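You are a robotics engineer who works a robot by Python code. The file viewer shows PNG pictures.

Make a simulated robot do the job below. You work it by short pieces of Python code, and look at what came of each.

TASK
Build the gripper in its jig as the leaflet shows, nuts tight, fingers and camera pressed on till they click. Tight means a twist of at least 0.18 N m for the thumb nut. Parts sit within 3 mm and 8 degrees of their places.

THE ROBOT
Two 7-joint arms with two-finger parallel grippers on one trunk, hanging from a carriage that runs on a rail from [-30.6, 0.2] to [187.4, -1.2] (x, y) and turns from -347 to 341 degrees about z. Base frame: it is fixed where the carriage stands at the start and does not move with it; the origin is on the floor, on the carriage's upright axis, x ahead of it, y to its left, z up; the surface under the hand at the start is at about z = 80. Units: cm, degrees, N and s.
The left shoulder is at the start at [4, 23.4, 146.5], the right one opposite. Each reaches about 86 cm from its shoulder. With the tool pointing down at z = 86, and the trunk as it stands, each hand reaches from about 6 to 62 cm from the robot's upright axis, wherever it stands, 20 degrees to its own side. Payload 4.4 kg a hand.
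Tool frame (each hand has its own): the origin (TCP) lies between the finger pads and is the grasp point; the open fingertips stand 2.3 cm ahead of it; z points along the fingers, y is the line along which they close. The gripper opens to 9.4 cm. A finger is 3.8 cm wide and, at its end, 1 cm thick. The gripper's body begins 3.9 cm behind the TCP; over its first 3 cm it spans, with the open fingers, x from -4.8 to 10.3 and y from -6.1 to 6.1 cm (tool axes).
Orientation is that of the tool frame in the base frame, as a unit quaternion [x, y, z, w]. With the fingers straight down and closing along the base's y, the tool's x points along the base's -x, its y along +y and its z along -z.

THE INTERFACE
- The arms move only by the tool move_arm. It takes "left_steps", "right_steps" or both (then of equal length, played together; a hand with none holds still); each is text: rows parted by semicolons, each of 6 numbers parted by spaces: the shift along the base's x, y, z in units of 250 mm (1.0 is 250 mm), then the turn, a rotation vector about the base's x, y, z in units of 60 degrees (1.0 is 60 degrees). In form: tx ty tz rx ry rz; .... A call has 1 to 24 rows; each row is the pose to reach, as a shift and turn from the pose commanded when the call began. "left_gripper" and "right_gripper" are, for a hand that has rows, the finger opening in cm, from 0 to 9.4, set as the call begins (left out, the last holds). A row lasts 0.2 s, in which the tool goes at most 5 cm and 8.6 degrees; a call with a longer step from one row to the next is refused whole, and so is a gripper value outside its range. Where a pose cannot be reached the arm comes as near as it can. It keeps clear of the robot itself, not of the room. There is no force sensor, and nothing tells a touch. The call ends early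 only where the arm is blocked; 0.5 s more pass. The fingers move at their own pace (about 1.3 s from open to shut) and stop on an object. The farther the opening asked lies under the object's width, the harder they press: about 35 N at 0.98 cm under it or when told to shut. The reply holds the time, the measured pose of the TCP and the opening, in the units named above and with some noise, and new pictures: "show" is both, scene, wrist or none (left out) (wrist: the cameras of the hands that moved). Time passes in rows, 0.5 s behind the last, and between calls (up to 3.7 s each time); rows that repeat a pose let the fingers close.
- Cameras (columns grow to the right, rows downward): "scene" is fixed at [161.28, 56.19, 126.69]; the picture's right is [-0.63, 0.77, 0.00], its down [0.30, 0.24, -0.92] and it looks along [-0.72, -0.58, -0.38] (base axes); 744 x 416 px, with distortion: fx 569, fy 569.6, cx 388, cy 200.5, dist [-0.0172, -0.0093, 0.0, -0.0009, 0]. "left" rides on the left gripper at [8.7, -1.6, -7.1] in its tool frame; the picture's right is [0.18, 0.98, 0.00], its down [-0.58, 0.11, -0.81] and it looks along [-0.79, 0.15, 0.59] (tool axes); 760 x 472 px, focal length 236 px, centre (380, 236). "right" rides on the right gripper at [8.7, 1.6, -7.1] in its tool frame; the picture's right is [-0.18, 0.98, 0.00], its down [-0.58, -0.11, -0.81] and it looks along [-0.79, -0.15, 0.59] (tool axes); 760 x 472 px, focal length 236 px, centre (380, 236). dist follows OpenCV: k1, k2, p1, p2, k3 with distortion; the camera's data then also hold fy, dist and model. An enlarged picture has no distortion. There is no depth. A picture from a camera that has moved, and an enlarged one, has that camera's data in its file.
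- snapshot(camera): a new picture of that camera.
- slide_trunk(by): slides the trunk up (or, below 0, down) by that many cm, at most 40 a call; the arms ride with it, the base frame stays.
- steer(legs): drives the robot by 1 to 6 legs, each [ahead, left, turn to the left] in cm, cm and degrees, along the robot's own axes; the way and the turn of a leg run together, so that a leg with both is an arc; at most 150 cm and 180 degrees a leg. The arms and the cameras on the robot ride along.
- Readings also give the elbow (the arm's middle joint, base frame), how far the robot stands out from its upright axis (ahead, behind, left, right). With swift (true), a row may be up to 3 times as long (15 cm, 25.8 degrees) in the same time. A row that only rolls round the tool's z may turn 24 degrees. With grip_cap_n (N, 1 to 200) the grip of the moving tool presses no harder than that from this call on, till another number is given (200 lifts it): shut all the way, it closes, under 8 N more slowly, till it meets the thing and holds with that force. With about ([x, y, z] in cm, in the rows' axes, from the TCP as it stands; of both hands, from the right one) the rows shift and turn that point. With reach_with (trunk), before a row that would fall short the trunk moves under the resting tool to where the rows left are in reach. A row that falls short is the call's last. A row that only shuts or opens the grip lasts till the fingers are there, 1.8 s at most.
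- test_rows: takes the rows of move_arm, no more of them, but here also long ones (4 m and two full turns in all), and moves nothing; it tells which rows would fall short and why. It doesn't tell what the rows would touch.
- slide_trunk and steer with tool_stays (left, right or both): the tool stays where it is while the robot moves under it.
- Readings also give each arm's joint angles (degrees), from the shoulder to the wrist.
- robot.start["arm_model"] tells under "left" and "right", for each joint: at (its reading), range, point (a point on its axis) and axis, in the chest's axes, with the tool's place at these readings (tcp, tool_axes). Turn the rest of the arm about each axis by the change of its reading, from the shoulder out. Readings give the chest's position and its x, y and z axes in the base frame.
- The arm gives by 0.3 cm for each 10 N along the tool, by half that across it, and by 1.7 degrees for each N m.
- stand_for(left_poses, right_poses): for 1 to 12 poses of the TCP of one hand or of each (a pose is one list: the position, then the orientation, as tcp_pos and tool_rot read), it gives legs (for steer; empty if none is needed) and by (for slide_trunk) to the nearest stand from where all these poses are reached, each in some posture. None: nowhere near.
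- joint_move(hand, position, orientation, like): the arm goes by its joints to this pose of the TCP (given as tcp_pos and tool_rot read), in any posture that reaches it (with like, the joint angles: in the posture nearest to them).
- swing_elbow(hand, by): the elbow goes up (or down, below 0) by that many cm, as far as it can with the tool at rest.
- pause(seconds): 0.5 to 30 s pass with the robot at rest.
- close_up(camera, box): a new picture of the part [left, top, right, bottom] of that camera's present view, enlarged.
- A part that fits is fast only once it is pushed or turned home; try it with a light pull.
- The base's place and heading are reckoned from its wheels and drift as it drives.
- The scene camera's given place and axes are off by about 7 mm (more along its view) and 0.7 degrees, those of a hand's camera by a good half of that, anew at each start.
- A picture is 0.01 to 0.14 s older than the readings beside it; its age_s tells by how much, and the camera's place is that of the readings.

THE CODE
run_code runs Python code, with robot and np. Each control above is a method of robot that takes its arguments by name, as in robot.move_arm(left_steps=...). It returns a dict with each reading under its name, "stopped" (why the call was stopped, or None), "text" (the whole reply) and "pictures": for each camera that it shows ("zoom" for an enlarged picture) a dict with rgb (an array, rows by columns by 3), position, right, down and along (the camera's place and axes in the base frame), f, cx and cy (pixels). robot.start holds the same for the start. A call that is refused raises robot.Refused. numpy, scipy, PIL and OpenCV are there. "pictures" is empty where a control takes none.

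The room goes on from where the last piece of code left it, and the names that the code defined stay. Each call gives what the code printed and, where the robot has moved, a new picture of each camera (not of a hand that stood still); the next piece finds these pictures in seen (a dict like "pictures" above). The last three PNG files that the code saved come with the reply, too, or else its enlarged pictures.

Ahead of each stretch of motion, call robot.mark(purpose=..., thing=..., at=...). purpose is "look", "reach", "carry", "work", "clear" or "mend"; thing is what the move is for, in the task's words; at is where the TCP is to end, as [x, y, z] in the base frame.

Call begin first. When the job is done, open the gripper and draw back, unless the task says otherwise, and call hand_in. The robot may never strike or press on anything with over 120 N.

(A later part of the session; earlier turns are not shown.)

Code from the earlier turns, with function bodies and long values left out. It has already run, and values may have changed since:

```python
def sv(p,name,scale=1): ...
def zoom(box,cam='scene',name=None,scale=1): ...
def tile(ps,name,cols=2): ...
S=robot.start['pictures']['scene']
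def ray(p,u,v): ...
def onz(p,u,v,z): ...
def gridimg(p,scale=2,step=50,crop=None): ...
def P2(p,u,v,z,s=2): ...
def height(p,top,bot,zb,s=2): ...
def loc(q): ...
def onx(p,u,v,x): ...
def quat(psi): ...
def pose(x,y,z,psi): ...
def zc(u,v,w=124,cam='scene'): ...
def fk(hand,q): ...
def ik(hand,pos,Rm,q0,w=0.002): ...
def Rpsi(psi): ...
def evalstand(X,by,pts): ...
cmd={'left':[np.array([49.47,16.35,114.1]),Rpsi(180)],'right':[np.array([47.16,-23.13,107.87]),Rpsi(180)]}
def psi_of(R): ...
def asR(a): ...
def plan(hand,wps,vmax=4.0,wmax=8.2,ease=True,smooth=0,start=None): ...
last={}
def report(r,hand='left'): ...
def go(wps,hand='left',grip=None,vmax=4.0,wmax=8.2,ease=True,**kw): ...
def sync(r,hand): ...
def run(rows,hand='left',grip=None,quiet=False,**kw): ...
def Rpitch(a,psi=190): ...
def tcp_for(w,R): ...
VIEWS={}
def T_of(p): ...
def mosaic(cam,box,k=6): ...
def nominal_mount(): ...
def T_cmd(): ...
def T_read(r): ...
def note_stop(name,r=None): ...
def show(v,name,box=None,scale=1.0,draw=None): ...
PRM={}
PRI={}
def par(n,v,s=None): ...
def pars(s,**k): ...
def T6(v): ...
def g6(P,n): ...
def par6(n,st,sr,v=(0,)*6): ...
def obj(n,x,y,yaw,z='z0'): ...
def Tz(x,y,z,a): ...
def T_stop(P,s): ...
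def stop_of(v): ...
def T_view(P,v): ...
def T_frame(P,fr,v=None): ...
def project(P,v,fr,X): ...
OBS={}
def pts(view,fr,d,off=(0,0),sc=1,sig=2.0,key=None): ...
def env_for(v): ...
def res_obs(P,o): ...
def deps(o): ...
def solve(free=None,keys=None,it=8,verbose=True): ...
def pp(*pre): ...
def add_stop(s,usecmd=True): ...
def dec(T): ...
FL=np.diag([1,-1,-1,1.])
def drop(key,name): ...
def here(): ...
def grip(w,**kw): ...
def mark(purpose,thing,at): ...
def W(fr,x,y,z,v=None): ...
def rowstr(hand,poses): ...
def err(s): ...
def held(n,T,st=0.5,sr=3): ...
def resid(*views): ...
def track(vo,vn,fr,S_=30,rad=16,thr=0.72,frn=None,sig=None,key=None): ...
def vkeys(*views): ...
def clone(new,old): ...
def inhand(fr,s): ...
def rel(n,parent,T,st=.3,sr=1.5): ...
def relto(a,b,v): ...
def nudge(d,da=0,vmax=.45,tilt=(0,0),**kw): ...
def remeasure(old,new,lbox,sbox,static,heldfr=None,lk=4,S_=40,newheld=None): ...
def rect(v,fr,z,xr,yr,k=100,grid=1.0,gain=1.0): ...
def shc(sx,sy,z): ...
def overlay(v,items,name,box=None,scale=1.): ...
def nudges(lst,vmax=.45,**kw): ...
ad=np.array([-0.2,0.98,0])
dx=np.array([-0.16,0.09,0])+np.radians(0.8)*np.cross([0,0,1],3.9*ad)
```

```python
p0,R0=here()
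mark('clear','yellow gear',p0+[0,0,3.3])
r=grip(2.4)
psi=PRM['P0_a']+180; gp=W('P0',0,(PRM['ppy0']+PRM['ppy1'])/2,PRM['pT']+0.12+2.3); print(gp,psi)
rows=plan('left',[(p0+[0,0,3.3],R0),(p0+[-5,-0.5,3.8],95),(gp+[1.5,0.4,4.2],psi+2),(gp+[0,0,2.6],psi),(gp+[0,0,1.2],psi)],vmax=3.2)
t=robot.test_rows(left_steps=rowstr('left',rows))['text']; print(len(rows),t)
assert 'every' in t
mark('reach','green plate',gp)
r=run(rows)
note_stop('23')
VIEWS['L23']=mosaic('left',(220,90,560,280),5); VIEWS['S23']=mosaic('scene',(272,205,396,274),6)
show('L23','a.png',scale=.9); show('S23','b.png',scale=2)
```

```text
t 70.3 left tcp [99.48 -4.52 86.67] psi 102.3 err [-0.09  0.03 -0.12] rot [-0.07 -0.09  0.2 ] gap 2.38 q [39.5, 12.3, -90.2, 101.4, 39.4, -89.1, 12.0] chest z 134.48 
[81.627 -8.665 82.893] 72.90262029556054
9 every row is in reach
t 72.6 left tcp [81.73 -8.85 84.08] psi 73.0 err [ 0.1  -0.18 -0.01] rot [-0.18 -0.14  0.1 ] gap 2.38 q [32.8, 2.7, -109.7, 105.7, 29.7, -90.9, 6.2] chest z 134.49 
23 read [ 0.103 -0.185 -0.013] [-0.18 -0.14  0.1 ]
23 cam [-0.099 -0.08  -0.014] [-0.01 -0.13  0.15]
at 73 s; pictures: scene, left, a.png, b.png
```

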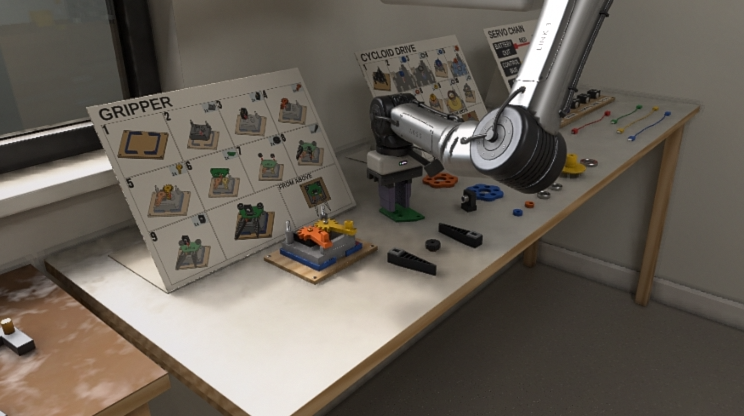

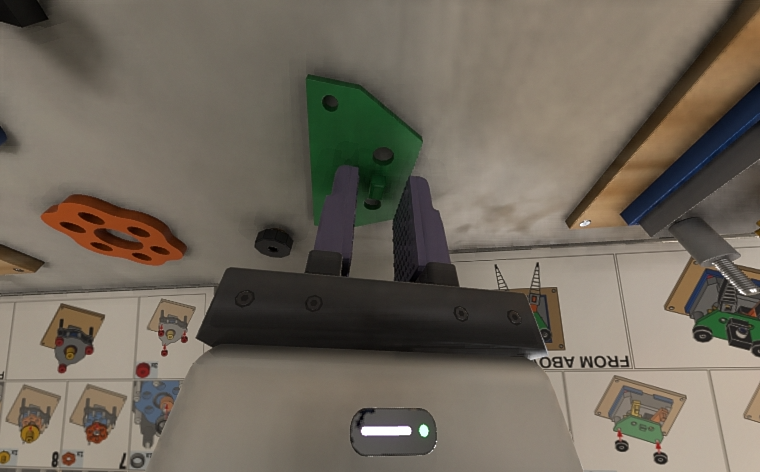

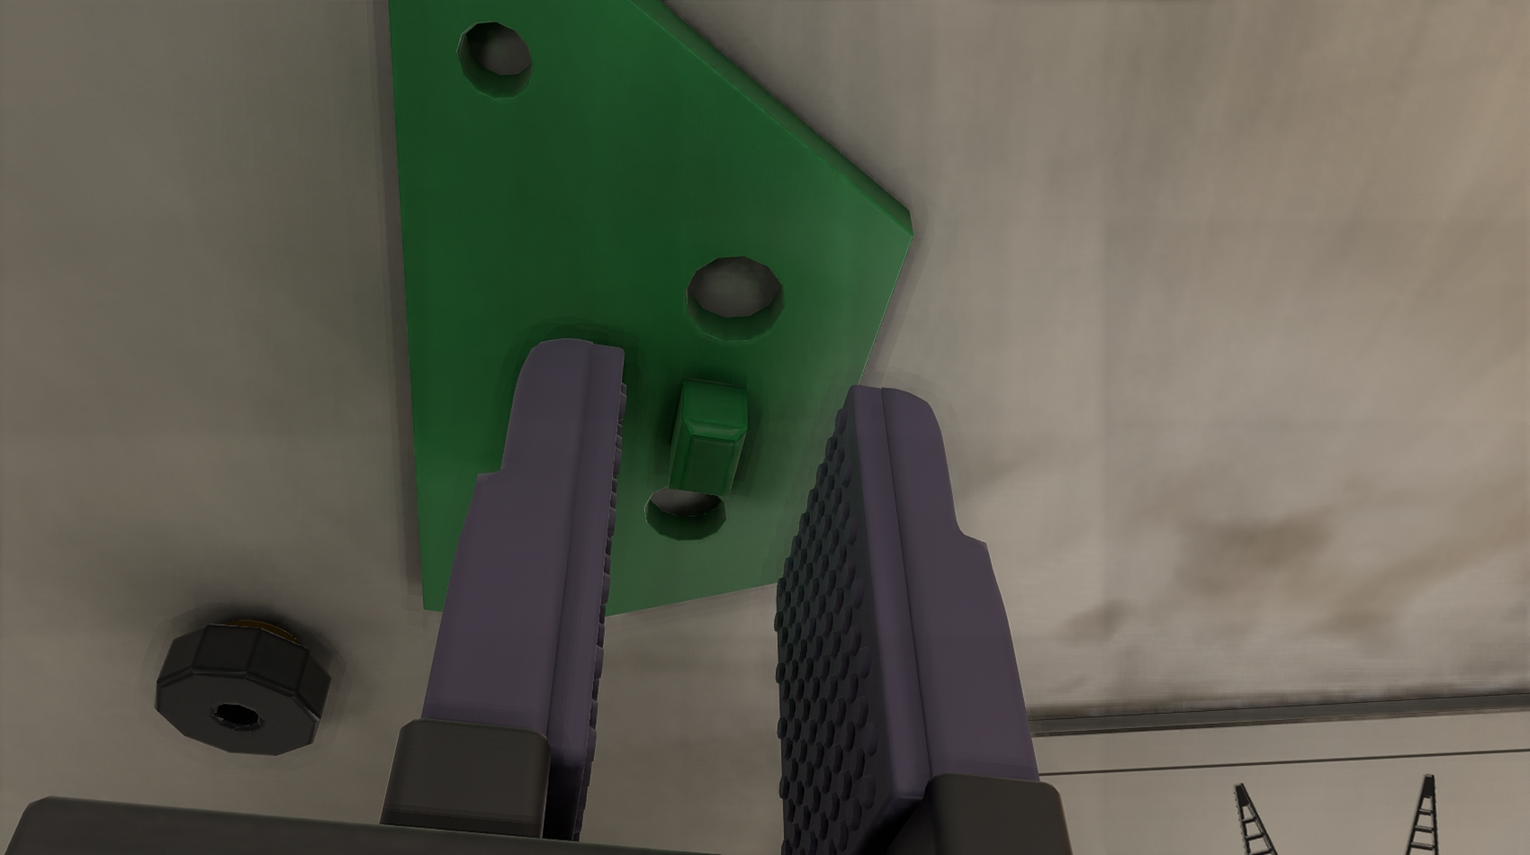

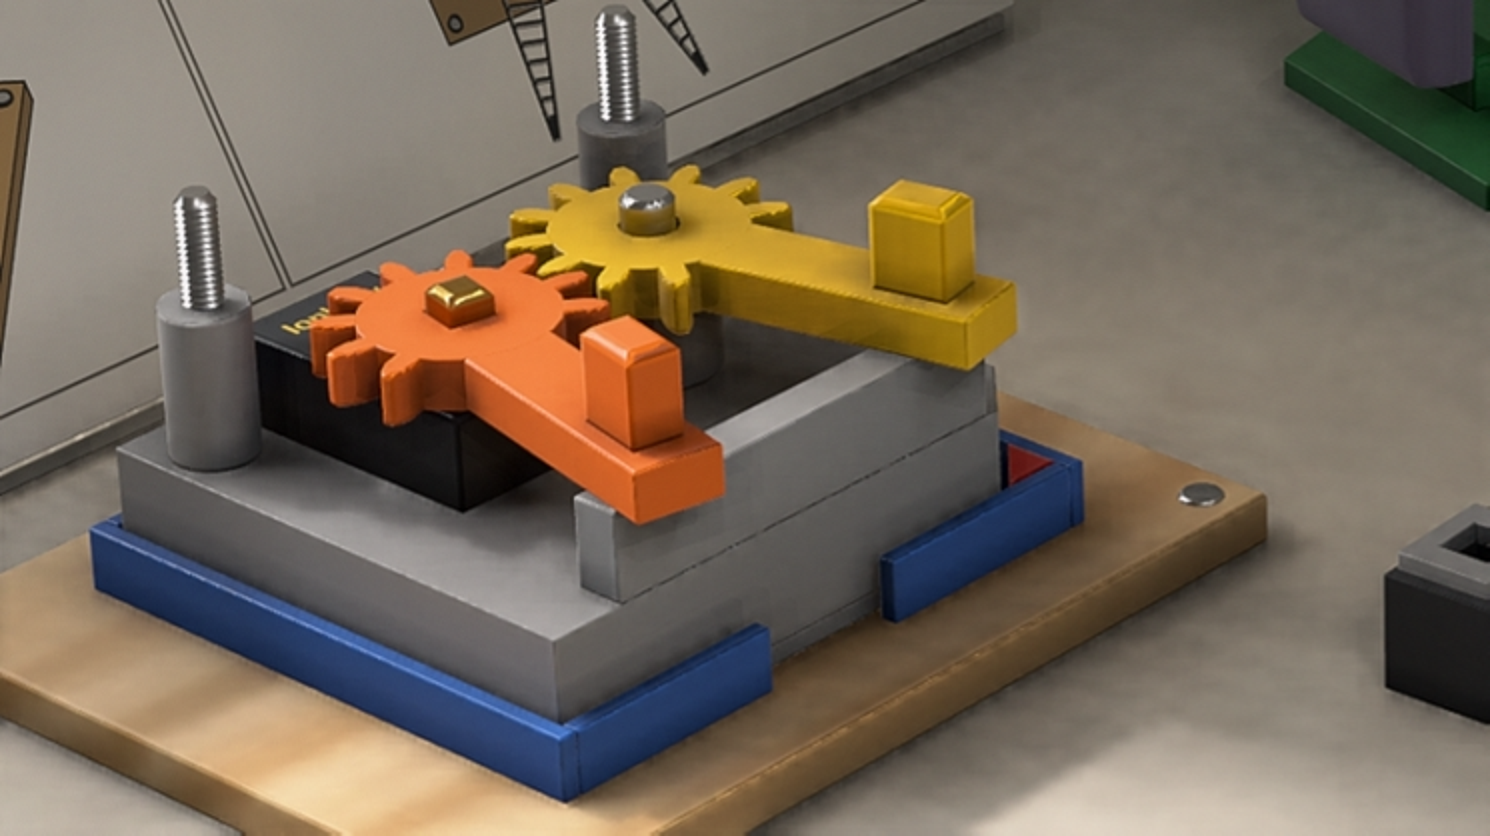

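```python
add_stop('23'); rel('H5','J',Tz(0,0,.8,0),.08,.3); PRI['H5_2']=(0,.015); PRI['H5_3']=(0,.05); PRI['H5_4']=(0,.05)
rel('Y1','H5',Tz(-1.8,-.39,3.55,12),.05,1.5)
pts('L23','P0',{'-hsx,hsy,pT':(495,60),'-pgx,pgy,pT':(735,298),'pgx,pgy,pT':(685,513),'-pfx,pfy,pT':(914,236),'-pfx,pfy,0':(909,209),'pbx,pby,pT':(424,609),'-ppx,ppy0,pT':(684,380),'-ppx,ppy1,pT':(746,387)},(0,0),.9,sig=1.6)
pts('L23','N2',{'0,0,nH':(237,716)},(0,0),.9,sig=1.6)
pts('S23','H5',{'hW,hD,hH':(554,639),'hW,-hD,hH':(117,450),'hsx,hsy,hsz':(194,192),'-hsx,hsy,hsz':(614,11),'hix,hiy,hiz':(646,190)},(0,0),2,sig=1.)
pts('S23','Y1',{'gw,gL,gH':(968,318),'gw,gL,0':(970,370),'-gw,gL,gH':(1017,281),'-gw,gL,0':(1018,331),'gpw,gpy1,gH':(947,303),'gpw,gpy0,gH':(873,286)},(0,0),2,sig=1.)
solve(it=8,verbose=False); resid('L23','S23'); pp('P0','p','H5','N2','nH'); e,a=err('23'); inhand('P0','23'); relto('H5','Y1','L23')
py=(PRM['ppy0']+PRM['ppy1'])/2
psi=PRM['P0_a']+180; gp=W('P0',0,py,PRM['pT']+0.12+2.3)
tgt=gp-e*[.7,.7,0.5]; print(tgt)
assert np.linalg.norm((tgt-cmd['left'][0])[:2])<0.4
r=go([(tgt,psi-a[2]*.7)],vmax=.7)
r=grip(0)
if 0.6<r['left_finger_gap']<1.0:
    ya=psi_of(T_frame(PRM,'H5'))
    pk=W('H5',0,py,PRM['hsz']+0.5+PRM['pT']+0.12+2.3); print(pk,ya)
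    rows=plan('left',[(tgt+[0.3,0,4],psi+4),(tgt+[4,0.5,8.3],psi+35),(pk+[-3,0,1.5],ya+170),(pk+[-.3,0,0.7],ya+180),(pk,ya+180)],vmax=2.4,wmax=10)
    mark('carry','green plate',pk)
    r=run(rows,swift=True)
    note_stop('24')
    VIEWS['L24']=mosaic('left',(220,30,560,290),4); VIEWS['S24']=mosaic('scene',(262,160,386,285),6)
    show('L24','a.png',scale=1.1); show('S24','b.png',scale=1.8)
```

```text
L23 P0 p rms 0.96 med 0.64 []
L23 N2 p rms 0.21 med 0.21 []
S23 H5 p rms 0.70 med 0.41 []
S23 Y1 p rms 0.44 med 0.21 []
P0_x=82.032(0.049)  P0_y=-8.802(0.041)  P0_a=-107.018(0.140)
pT=0.477(0.016)  pfx=2.981(0.016)  pfy=1.389(0.021)  pbx=4.784(0.027)  pby=-4.188(0.027)  pmx=4.809(0.033)  pmy=-2.038(0.029)  ppx=0.549(0.015)  ppy0=-0.819(0.023)  ppy1=-0.013(0.022)  ppz=1.200(nan)  pgx=1.821(0.015)  pgy=-0.407(0.021)
H5_0=-0.026(0.028)  H5_1=-0.069(0.032)  H5_2=0.005(0.014)  H5_3=0.012(0.049)  H5_4=0.001(0.049)  H5_5=0.059(0.157)
N2_x=73.136(0.077)  N2_y=-13.372(0.076)  N2_a=0.000(30.000)
nH=1.489(0.032)
23 true [81.675 -8.707 84.066] psi 72.99 true-cmd [ 0.048 -0.042 -0.027] [-0.08 -0.09  0.08]
P0 in hand [  0.018  -0.361  -4.058  -0.07   -0.176 179.995]
Y1 in H5 [-1.822 -0.379  3.568  0.156 -0.965 12.964]
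[81.6   -8.65  82.919]
t 73.4 left tcp [81.53 -8.62 82.83] psi 73.0 err [-0.07  0.03 -0.09] rot [-0.18 -0.14  0.08] gap 2.38 q [32.2, 2.8, -110.1, 103.9, 29.0, -89.3, 5.7] chest z 134.49 
t 74.4 left tcp [81.74 -8.69 82.81] psi 73.0 err [ 0.14 -0.04 -0.11] rot [-0.18 -0.14  0.08] gap 0.69 q [32.3, 2.8, -110.1, 103.8, 29.0, -89.2, 5.6] chest z 134.49 
[102.302  -8.63   90.342] -0.32853082789422
t 77.7 left tcp [102.31  -8.47  90.25] psi 179.8 err [ 0.01  0.16 -0.09] rot [-0.11  0.    0.1 ] gap 0.69 q [24.2, 1.8, -66.0, 97.3, 23.6, -104.7, 69.9] chest z 134.71 
24 read [ 0.008  0.16  -0.092] [-0.11  0.    0.1 ]
24 cam [-0.162  0.145 -0.104] [-0.13  0.12  0.14]
at 78 s; pictures: scene, left, a.png, b.png
```

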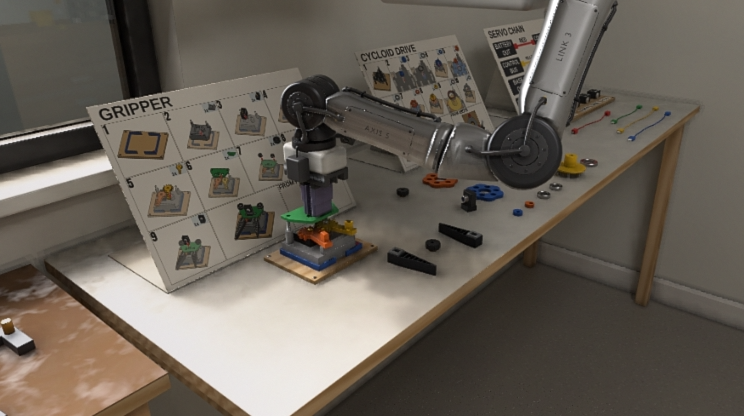

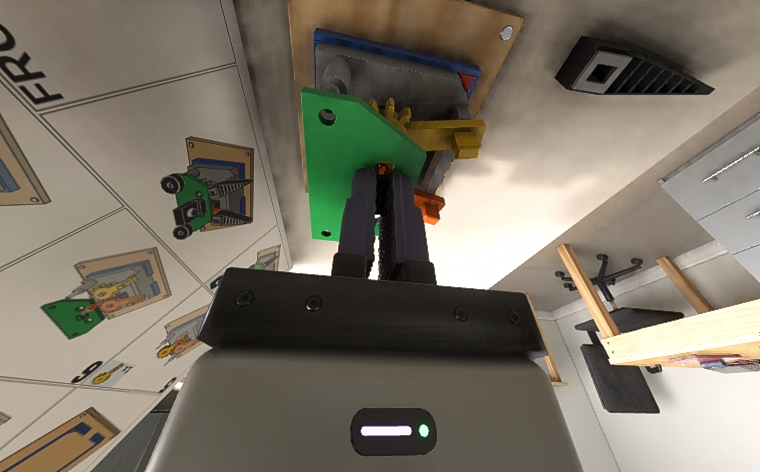

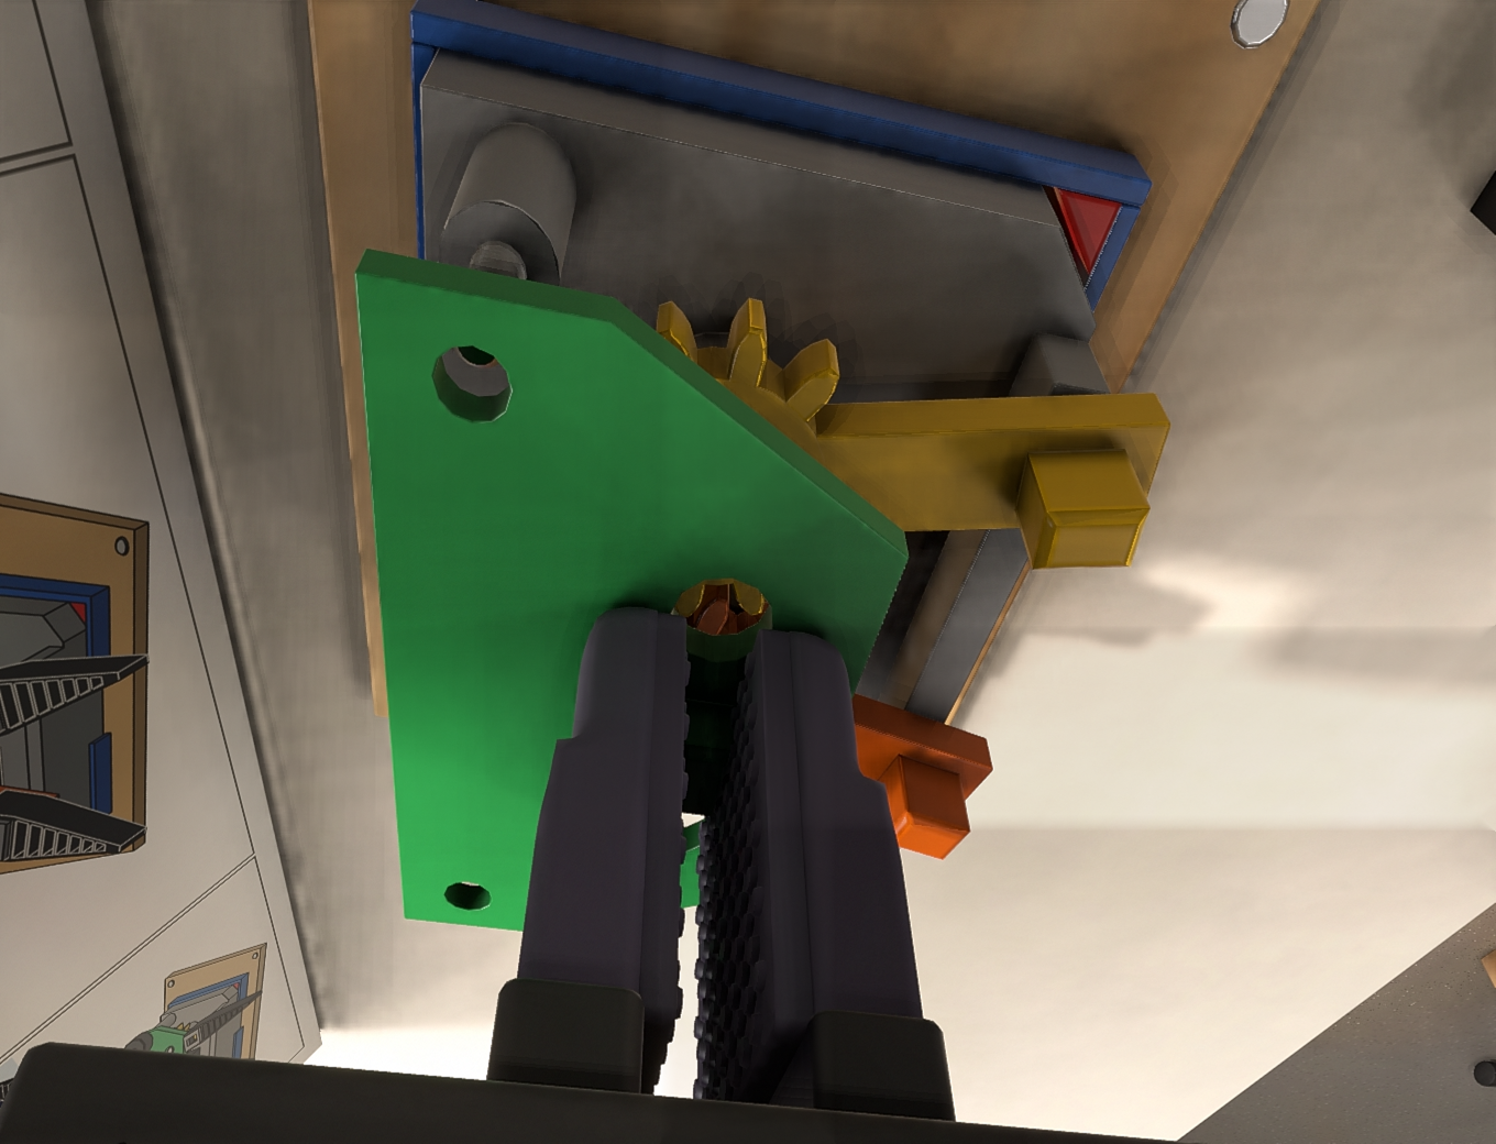

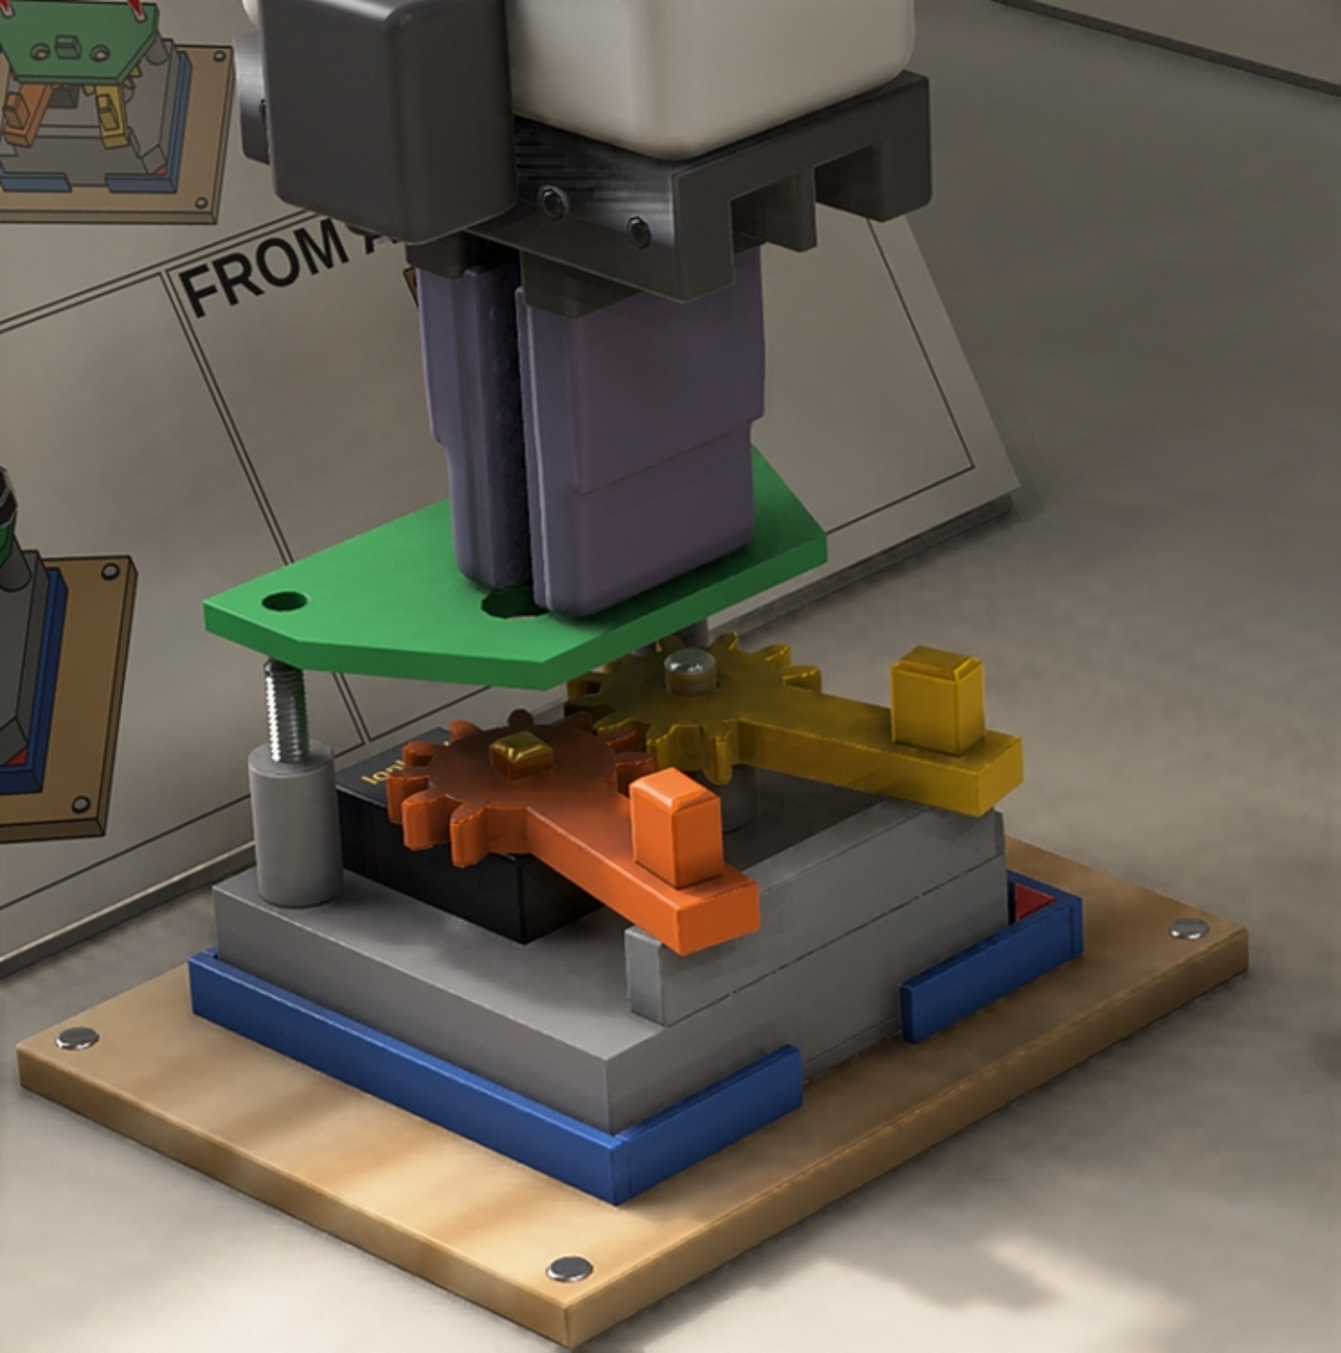

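```python
add_stop('24'); held('Ph',FL@Tz(0,-0.416,-2.85,180),.15,1.0)
rel('O2','H5',Tz(1.8,-.39,3.58,-12.4),.05,1.)
pts('L24','J',{'-jW,jD,jH':(1152,183),'-jW,jD,jB':(1135,155),'-jW,-jD,jH':(412,11),'-jW+jt,jD-jt,jH':(1121,205),'-jsx,jsy,jsz':(1259,19)},(0,0),1.1,sig=1.5)
pts('L24','H5',{'-hW,-hD,hH':(421,87),'-hW,hD-hch,hH':(1057,225)},(0,0),1.1,sig=1.3)
pts('L24','Y1',{'-gw,gL,0':(1154,393),'-gw,gL,gH':(1170,424),'-gpw,gpy0,gH':(1029,453),'-gpw,gpy1,gH':(1124,449),'-gpw,gpy0,gpz':(1047,512),'-gpw,gpy1,gpz':(1149,509)},(0,0),1.1,sig=1.3)
pts('L24','O2',{'-gw,gL,0':(987,738),'-gw,gL,gH':(992,769),'-gpw,gpy0,gH':(900,755),'-gpw,gpy1,gH':(958,774)},(0,0),1.1,sig=1.3)
pts('L24','Ph',{'-pbx,pby,pT':(355,272),'-pbx,pby,0':(366,249),'-pmx,pmy,pT':(613,322),'-pmx,pmy,0':(617,296),'-pfx,pfy,pT':(908,558),'-pfx,pfy,0':(904,530),'-hsx,hsy,pT':(472,384),'hsx,hsy,pT':(467,896),'pbx,pby,pT':(405,918)},(0,0),1.1,sig=1.3)
pts('S24','Ph',{'pbx,pby,pT':(203,600),'pbx,pby,0':(205,630),'pmx,pmy,pT':(298,641),'pfx,pfy,pT':(545,661),'pfx,pfy,0':(547,690),'-pfx,pfy,pT':(826,534),'-pfx,pfy,0':(827,561),'hsx,hsy,pT':(284,601)},(0,0),1.8,sig=1.)
pts('S24','H5',{'hW,hD,hH':(606,1059),'hW,-hD,hH':(213,889)},(0,0),1.8,sig=1.)
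pts('S24','O2',{'gw,gL,gH':(678,908),'gw,gL,0':(680,955),'-gw,gL,gH':(757,884),'-gw,gL,0':(759,929),'gpw,gpy1,gH':(676,887)},(0,0),1.8,sig=1.)
pts('S24','tool',{'-td,te1,tg':(552,203),'-td,te2,tg':(638,232)},(0,0),1.8,sig=1.)
solve(it=8,verbose=False); resid('L24','S24'); pp('Ph','H5','hs'); err('24'); relto('H5','Ph','L24')
def holes(v,fr='Ph',H='H5'):
    M=np.linalg.inv(T_frame(PRM,H))@T_frame(PRM,fr,v)
    for s in (1,-1): print('hole-stud',s,((M@[s*PRM['hsx'],PRM['hsy'],0,1])[:3]-[s*PRM['hsx'],PRM['hsy'],PRM['hsz']]).round(3))
holes('L24')
```

```text
L24 J p rms 1.05 med 0.82 []
L24 H5 p rms 1.02 med 0.90 []
L24 Y1 p rms 0.81 med 0.64 []
L24 O2 p rms 1.12 med 1.22 []
L24 Ph p rms 0.58 med 0.34 []
S24 Ph p rms 0.34 med 0.30 []
S24 H5 p rms 0.65 med 0.61 []
S24 O2 p rms 0.72 med 0.26 []
S24 tool p rms 0.28 med 0.28 []
Ph_0=0.008(0.014)  Ph_1=-0.026(0.014)  Ph_2=-0.054(0.040)  Ph_3=-0.321(0.270)  Ph_4=0.131(0.199)  Ph_5=-0.125(0.112)
H5_0=-0.009(0.012)  H5_1=-0.056(0.012)  H5_2=0.010(0.011)  H5_3=0.007(0.048)  H5_4=-0.009(0.048)  H5_5=0.163(0.098)
hsx=4.008(0.008)  hsy=-3.192(0.010)  hsz=6.134(0.013)
24 true [102.22   -8.529  90.282] psi 179.72 true-cmd [-0.082  0.102 -0.06 ] [-0.07  0.03  0.05]
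Ph in H5 [-0.095  0.061  6.559 -0.397  0.17  -0.186]
hole-stud 1 [-0.105  0.048  0.435]
hole-stud -1 [-0.105  0.075  0.459]
at 78 s; pictures: none, as the robot has not moved
```

```python
dx=np.array([0.10,-0.06,0])
mark('carry','green plate',cmd['left'][0]+dx-[0,0,2.2])
r=nudges([(dx+[0,0,-.15],.2),(dx+[0,0,-1.0],.2)],vmax=.3)
remeasure('24','25',(220,30,560,290),(262,160,386,285),['J','H5','Y1','O2'],'Ph',newheld='Ph25'); pp('Ph')
relto('H5','Ph25','L25'); holes('L25','Ph25')
a=show('S25',None,(80,250,500,560),2); b=show('L25',None,(250,150,750,900),0.82)
tile([dict(rgb=np.array(a)),dict(rgb=np.array(b))],'a.png')
```

```text
t 78.8 left tcp [102.4   -8.64  89.22] psi -179.9 err [-0.    0.05 -0.12] rot [0.   0.23 0.24] gap 0.69 q [23.9, 1.5, -66.1, 95.5, 23.2, -103.3, 69.6] chest z 134.71 
25 read [-0.002  0.05  -0.122] [0.   0.23 0.24]
25 cam [-0.088  0.156 -0.137] [0.04 0.24 0.34]
track L24 L25 J 3 of 5
track L24 L25 H5 2 of 2
track L24 L25 Y1 6 of 6
track L24 L25 O2 4 of 4
track L24 L25 Ph 9 of 9
track S24 S25 tool 2 of 2
track S24 S25 Ph 5 of 8
L25 J p rms 1.76 med 1.29 []
L25 H5 p rms 1.26 med 0.78 []
L25 Y1 p rms 1.20 med 1.02 []
L25 O2 p rms 1.39 med 1.04 []
L25 Ph25 p rms 10.30 med 1.47 [('-pmx,pmy,pT', [-0.0, 4.0]), ('-pmx,pmy,0', [-0.0, 5.0]), ('-pfx,pfy,pT', [16.0, -30.0]), ('-pfx,pfy,0', [4.0, -26.0]), ('-hsx,hsy,pT', [-4.0, -5.0])]
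S25 tool p rms 0.76 med 0.70 []
S25 Ph25 p rms 6.75 med 0.84 [('pfx,pfy,pT', [-0.0, -4.0]), ('-pfx,pfy,pT', [15.0, 15.0])]
25 true [102.315  -8.644  89.372] psi -179.88 true-cmd [-0.087  0.046  0.03 ] [0.01 0.14 0.24]
Ph_0=0.008(0.014)  Ph_1=-0.026(0.014)  Ph_2=-0.054(0.040)  Ph_3=-0.321(0.270)  Ph_4=0.131(0.199)  Ph_5=-0.125(0.112)  Ph25_0=0.022(0.013)  Ph25_1=-0.025(0.007)  Ph25_2=0.057(0.034)  Ph25_3=1.330(0.491)  Ph25_4=0.217(0.213)  Ph25_5=-0.228(0.100)
Ph25 in H5 [ 0.006 -0.05   5.76   1.328  0.371  0.1  ]
hole-stud 1 [ 0.011 -0.042 -0.473]
hole-stud -1 [ 0.011 -0.056 -0.422]
at 79 s; pictures: scene, left, a.png
```

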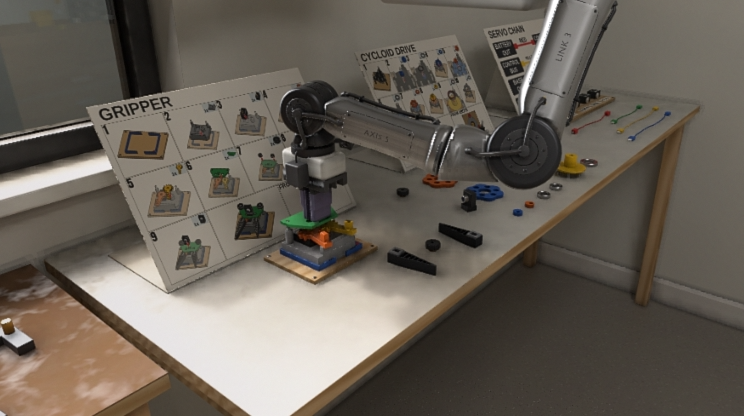

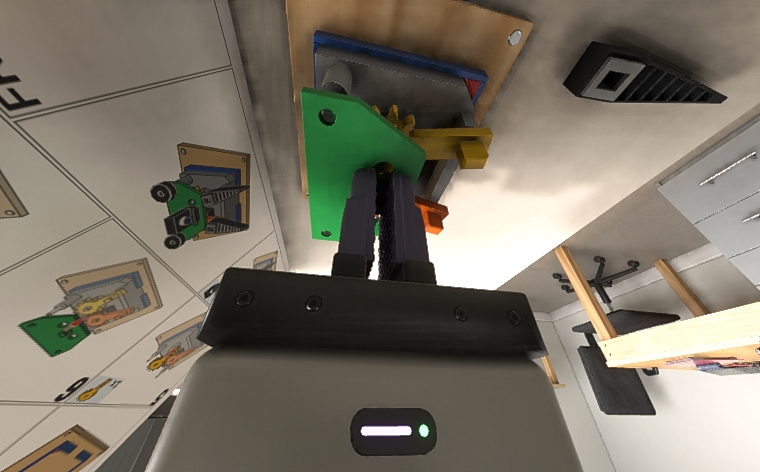

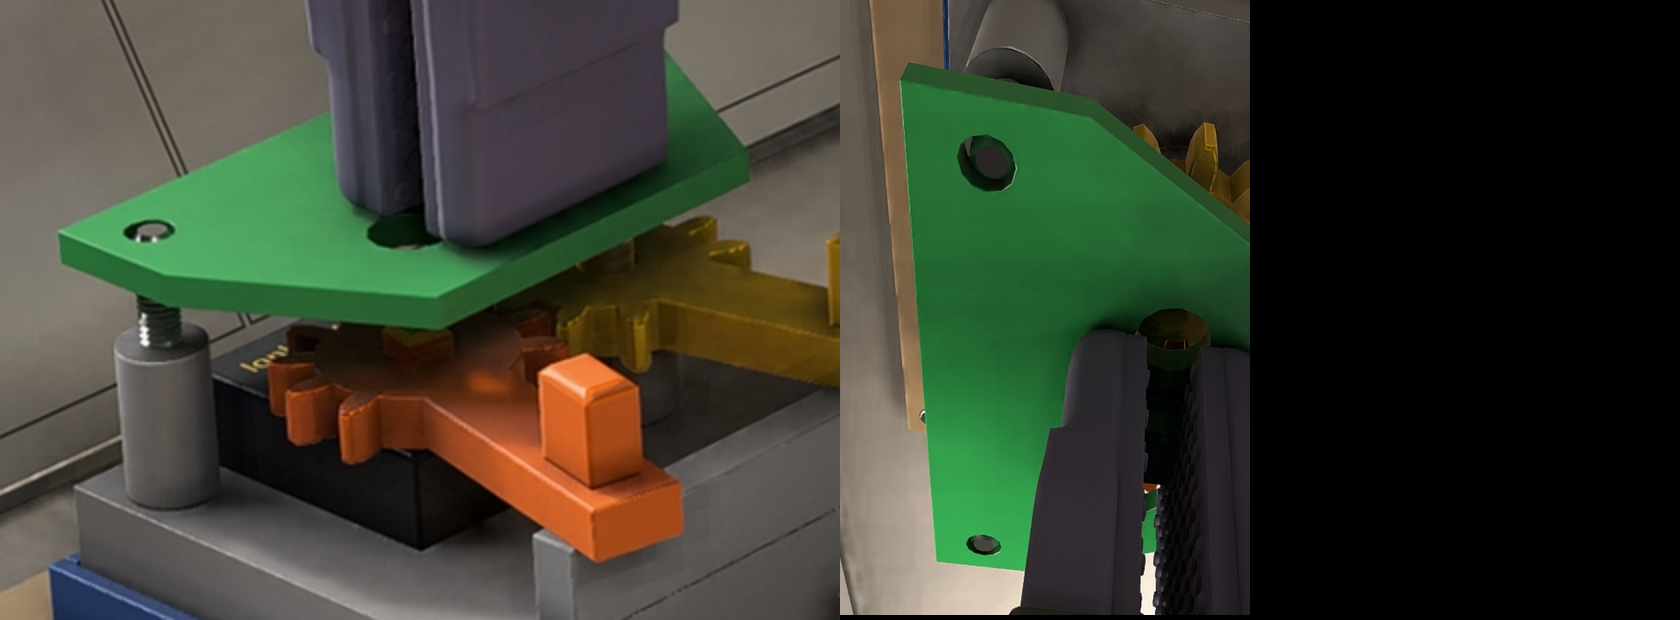

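```python
for k in vkeys('L25','S25'): OBS.pop(k)
r=nudge([0.0,0.03,-1.38],vmax=.45)
note_stop('26'); add_stop('26')
VIEWS['S26']=mosaic('scene',(272,195,396,264),6); VIEWS['S26n']=mosaic('scene',(372,178,496,262),6); VIEWS['S26n']['stop']='26'
nH=PRM['nH']
tile([rect(v,f,nH,(-2,2),(-2,2),110,1,gain=1.8) for v,f in (('L23','N2'),('L5','N1'),('S26n','N1'),('S26n','N2'))],'a.png',4)
show('S26','b.png',(60,40,620,415),2.4)
def unproj(v,u,w,z=None,x=None):
    V=VIEWS[v];T=T_view(PRM,v);d=T[:3,:3]@[(u-V['cx'])/V['f'],(w-V['cy'])/V['f'],1];o=T[:3,3]
    return o+d*((z-o[2])/d[2] if z is not None else (x-o[0])/d[0])
Ts=T_view(PRM,'S1'); Sc=dict(S,position=Ts[:3,3],right=Ts[:3,0],down=Ts[:3,1],along=Ts[:3,2])
b1=onz(Sc,168,292,80.2); b2=onz(Sc,356,205,80.2); print(b1,b2,onx(Sc,87,107,b1[0]),onx(Sc,298,68,b2[0])); pp('f2')
print(last['r']['text'][-600:])
```

```text
t 80.1 left tcp [102.4   -8.58  88.04] psi -179.8 err [-0.    0.08  0.08] rot [-0.23  0.    0.36] gap 0.69 q [23.4, 1.7, -66.3, 94.0, 22.6, -101.2, 69.2] chest z 134.72 
26 read [-0.002  0.08   0.078] [-0.23  0.    0.36]
26 cam [-0.128  0.149  0.249] [-0.28  0.08  0.35]
[125.473 -17.751  80.2  ] [ 83.154 -17.672  80.2  ] [125.473 -32.337 106.562] [ 83.154 -32.454 106.301]
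f2x=99.530(0.037)  f2y=-17.476(0.051)  f2z=81.155(0.059)
 [23.4, 1.7, -66.3, 94.0, 22.6, -101.2, 69.2]
left_elbow: [89.26, 21.34, 100.76]
right_tcp_pos: [144.46, -15.27, 137.83]
right_tool_rot: [-0.083, 0.93, -0.033, 0.356]
right_finger_gap: 9.41
right_joint angles: [79.0, 8.4, -32.0, 64.7, 24.8, -94.0, 14.1]
right_elbow: [110.79, -27.41, 130.22]
left joints allow a turn about the tool's z of: [280.0, -80.0]
trunk travel left (down, up): [-56.3, 20.7]
robot x, y, heading: [69.88, -0.62, -0.2]
stands out: [78.5, 9.4, 30.3, 35.0]
chest position: [69.64, -0.35, 134.72]
chest axes: [[1.0, 0.0015, 0.0001], [-0.0015, 1.0, 0.0001], [-0.0001, -0.0001, 1.0]]
at 80 s; pictures: scene, left, a.png, b.png
```

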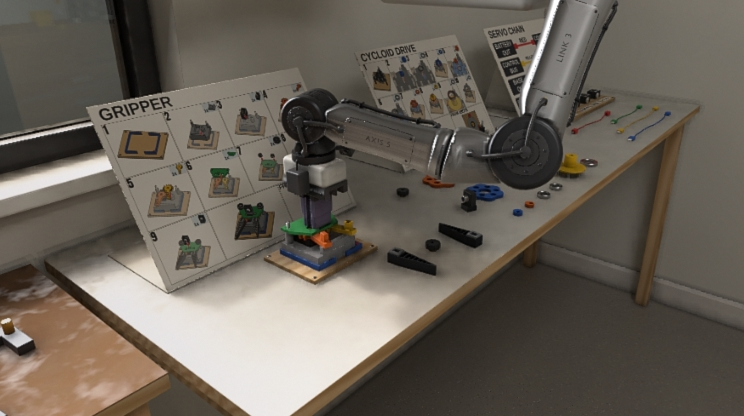

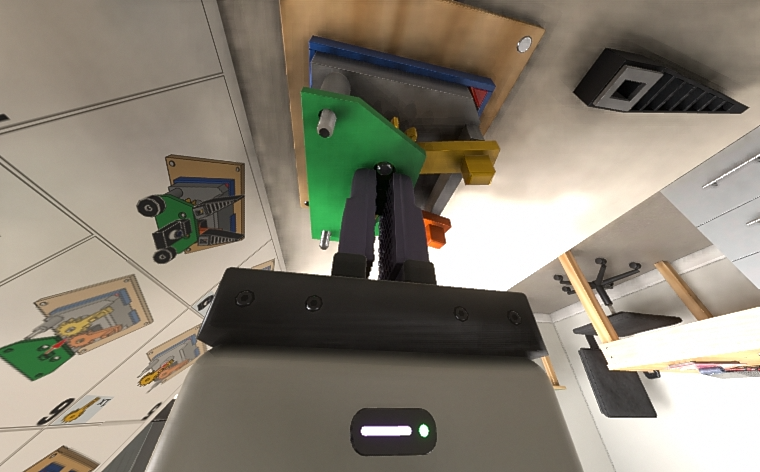

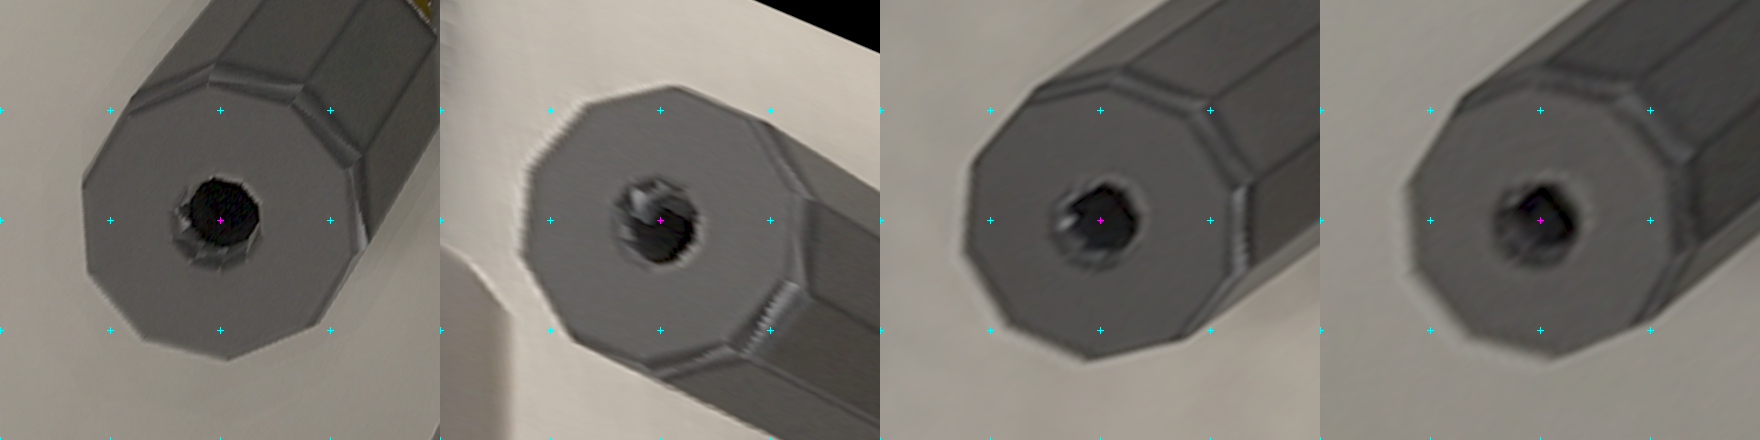

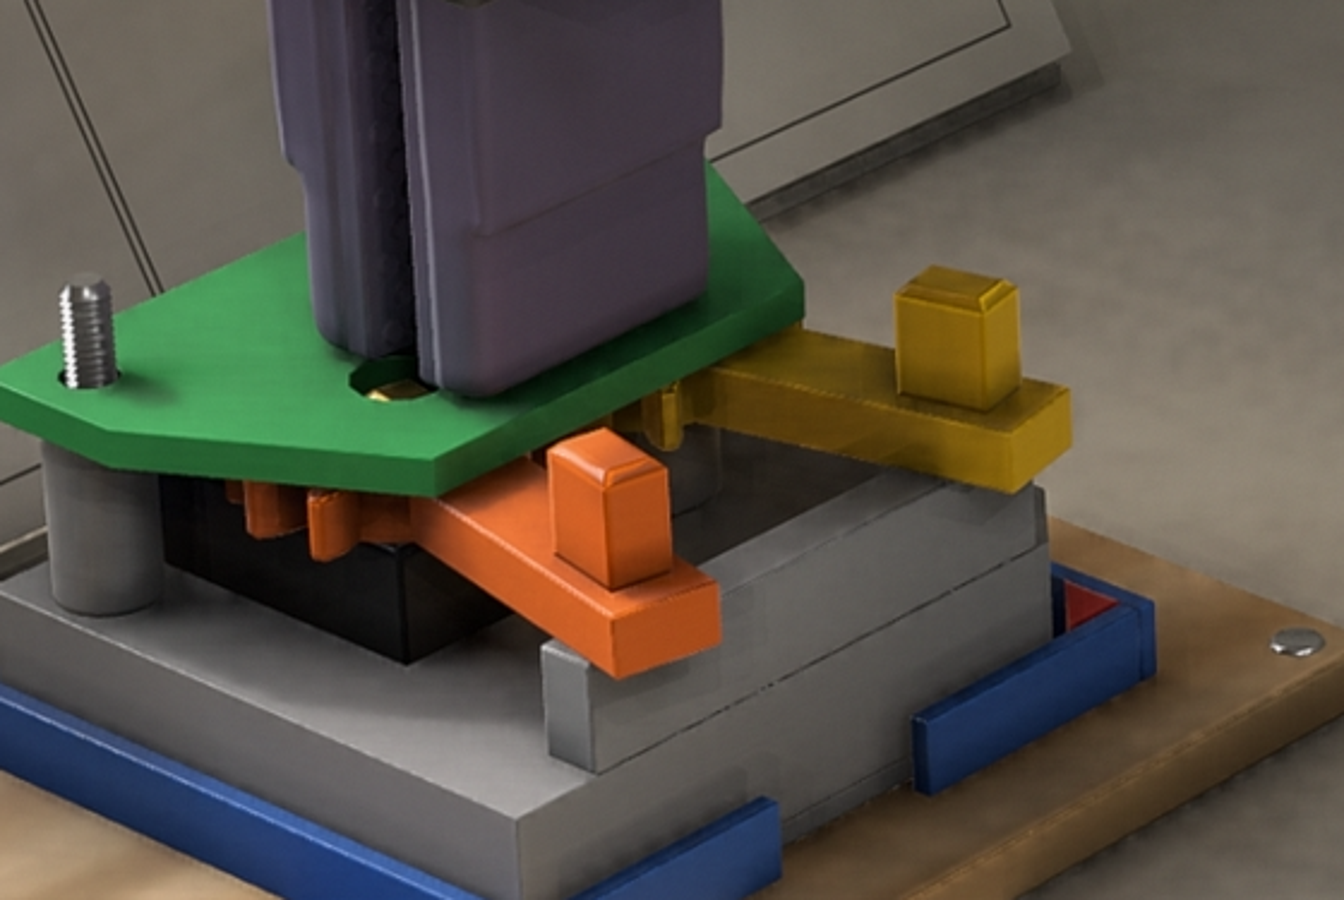

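```python
p0,R0=here()
mark('clear','green plate',p0+[0,0,3])
r=grip(1.8)
psi=227.7; gp=W('N1',0,0,0.5+2.3); print(gp,psi)
rows=plan('left',[(p0+[0,0,2.6],R0),(p0+[-3,3.5,3.2],190),(gp+[1.2,-1.2,5.5],psi-3),(gp+[0,0,3.2],psi),(gp+[0,0,1.5],psi)],vmax=3.0)
t=robot.test_rows(left_steps=rowstr('left',rows))['text']; print(len(rows),t)
assert 'every' in t
mark('reach','thumb nut',gp)
r=run(rows,grip=3.6)
note_stop('27')
VIEWS['L27']=mosaic('left',(130,50,640,290),3); VIEWS['S27']=mosaic('scene',(272,200,396,269),6)
show('L27','a.png'); show('S27','b.png',scale=2)
```

```text
t 80.9 left tcp [102.37  -8.68  87.99] psi -179.8 err [-0.03 -0.02  0.03] rot [-0.34  0.    0.36] gap 1.74 q [23.3, 1.9, -66.3, 94.1, 22.6, -101.0, 69.1] chest z 134.71 
[89.04   5.593 82.809] 227.7
10 every row is in reach
t 83.3 left tcp [89.11  5.72 84.32] psi -132.1 err [0.07 0.13 0.01] rot [0.21 0.09 0.2 ] gap 3.64 q [-4.8, 20.4, -56.5, 118.6, 7.1, -98.9, 107.5] chest z 134.66 
27 read [0.07  0.127 0.011] [0.21 0.09 0.2 ]
27 cam [ 0.048  0.169 -0.133] [0.23 0.17 0.26]
at 83 s; pictures: scene, left, a.png, b.png
```

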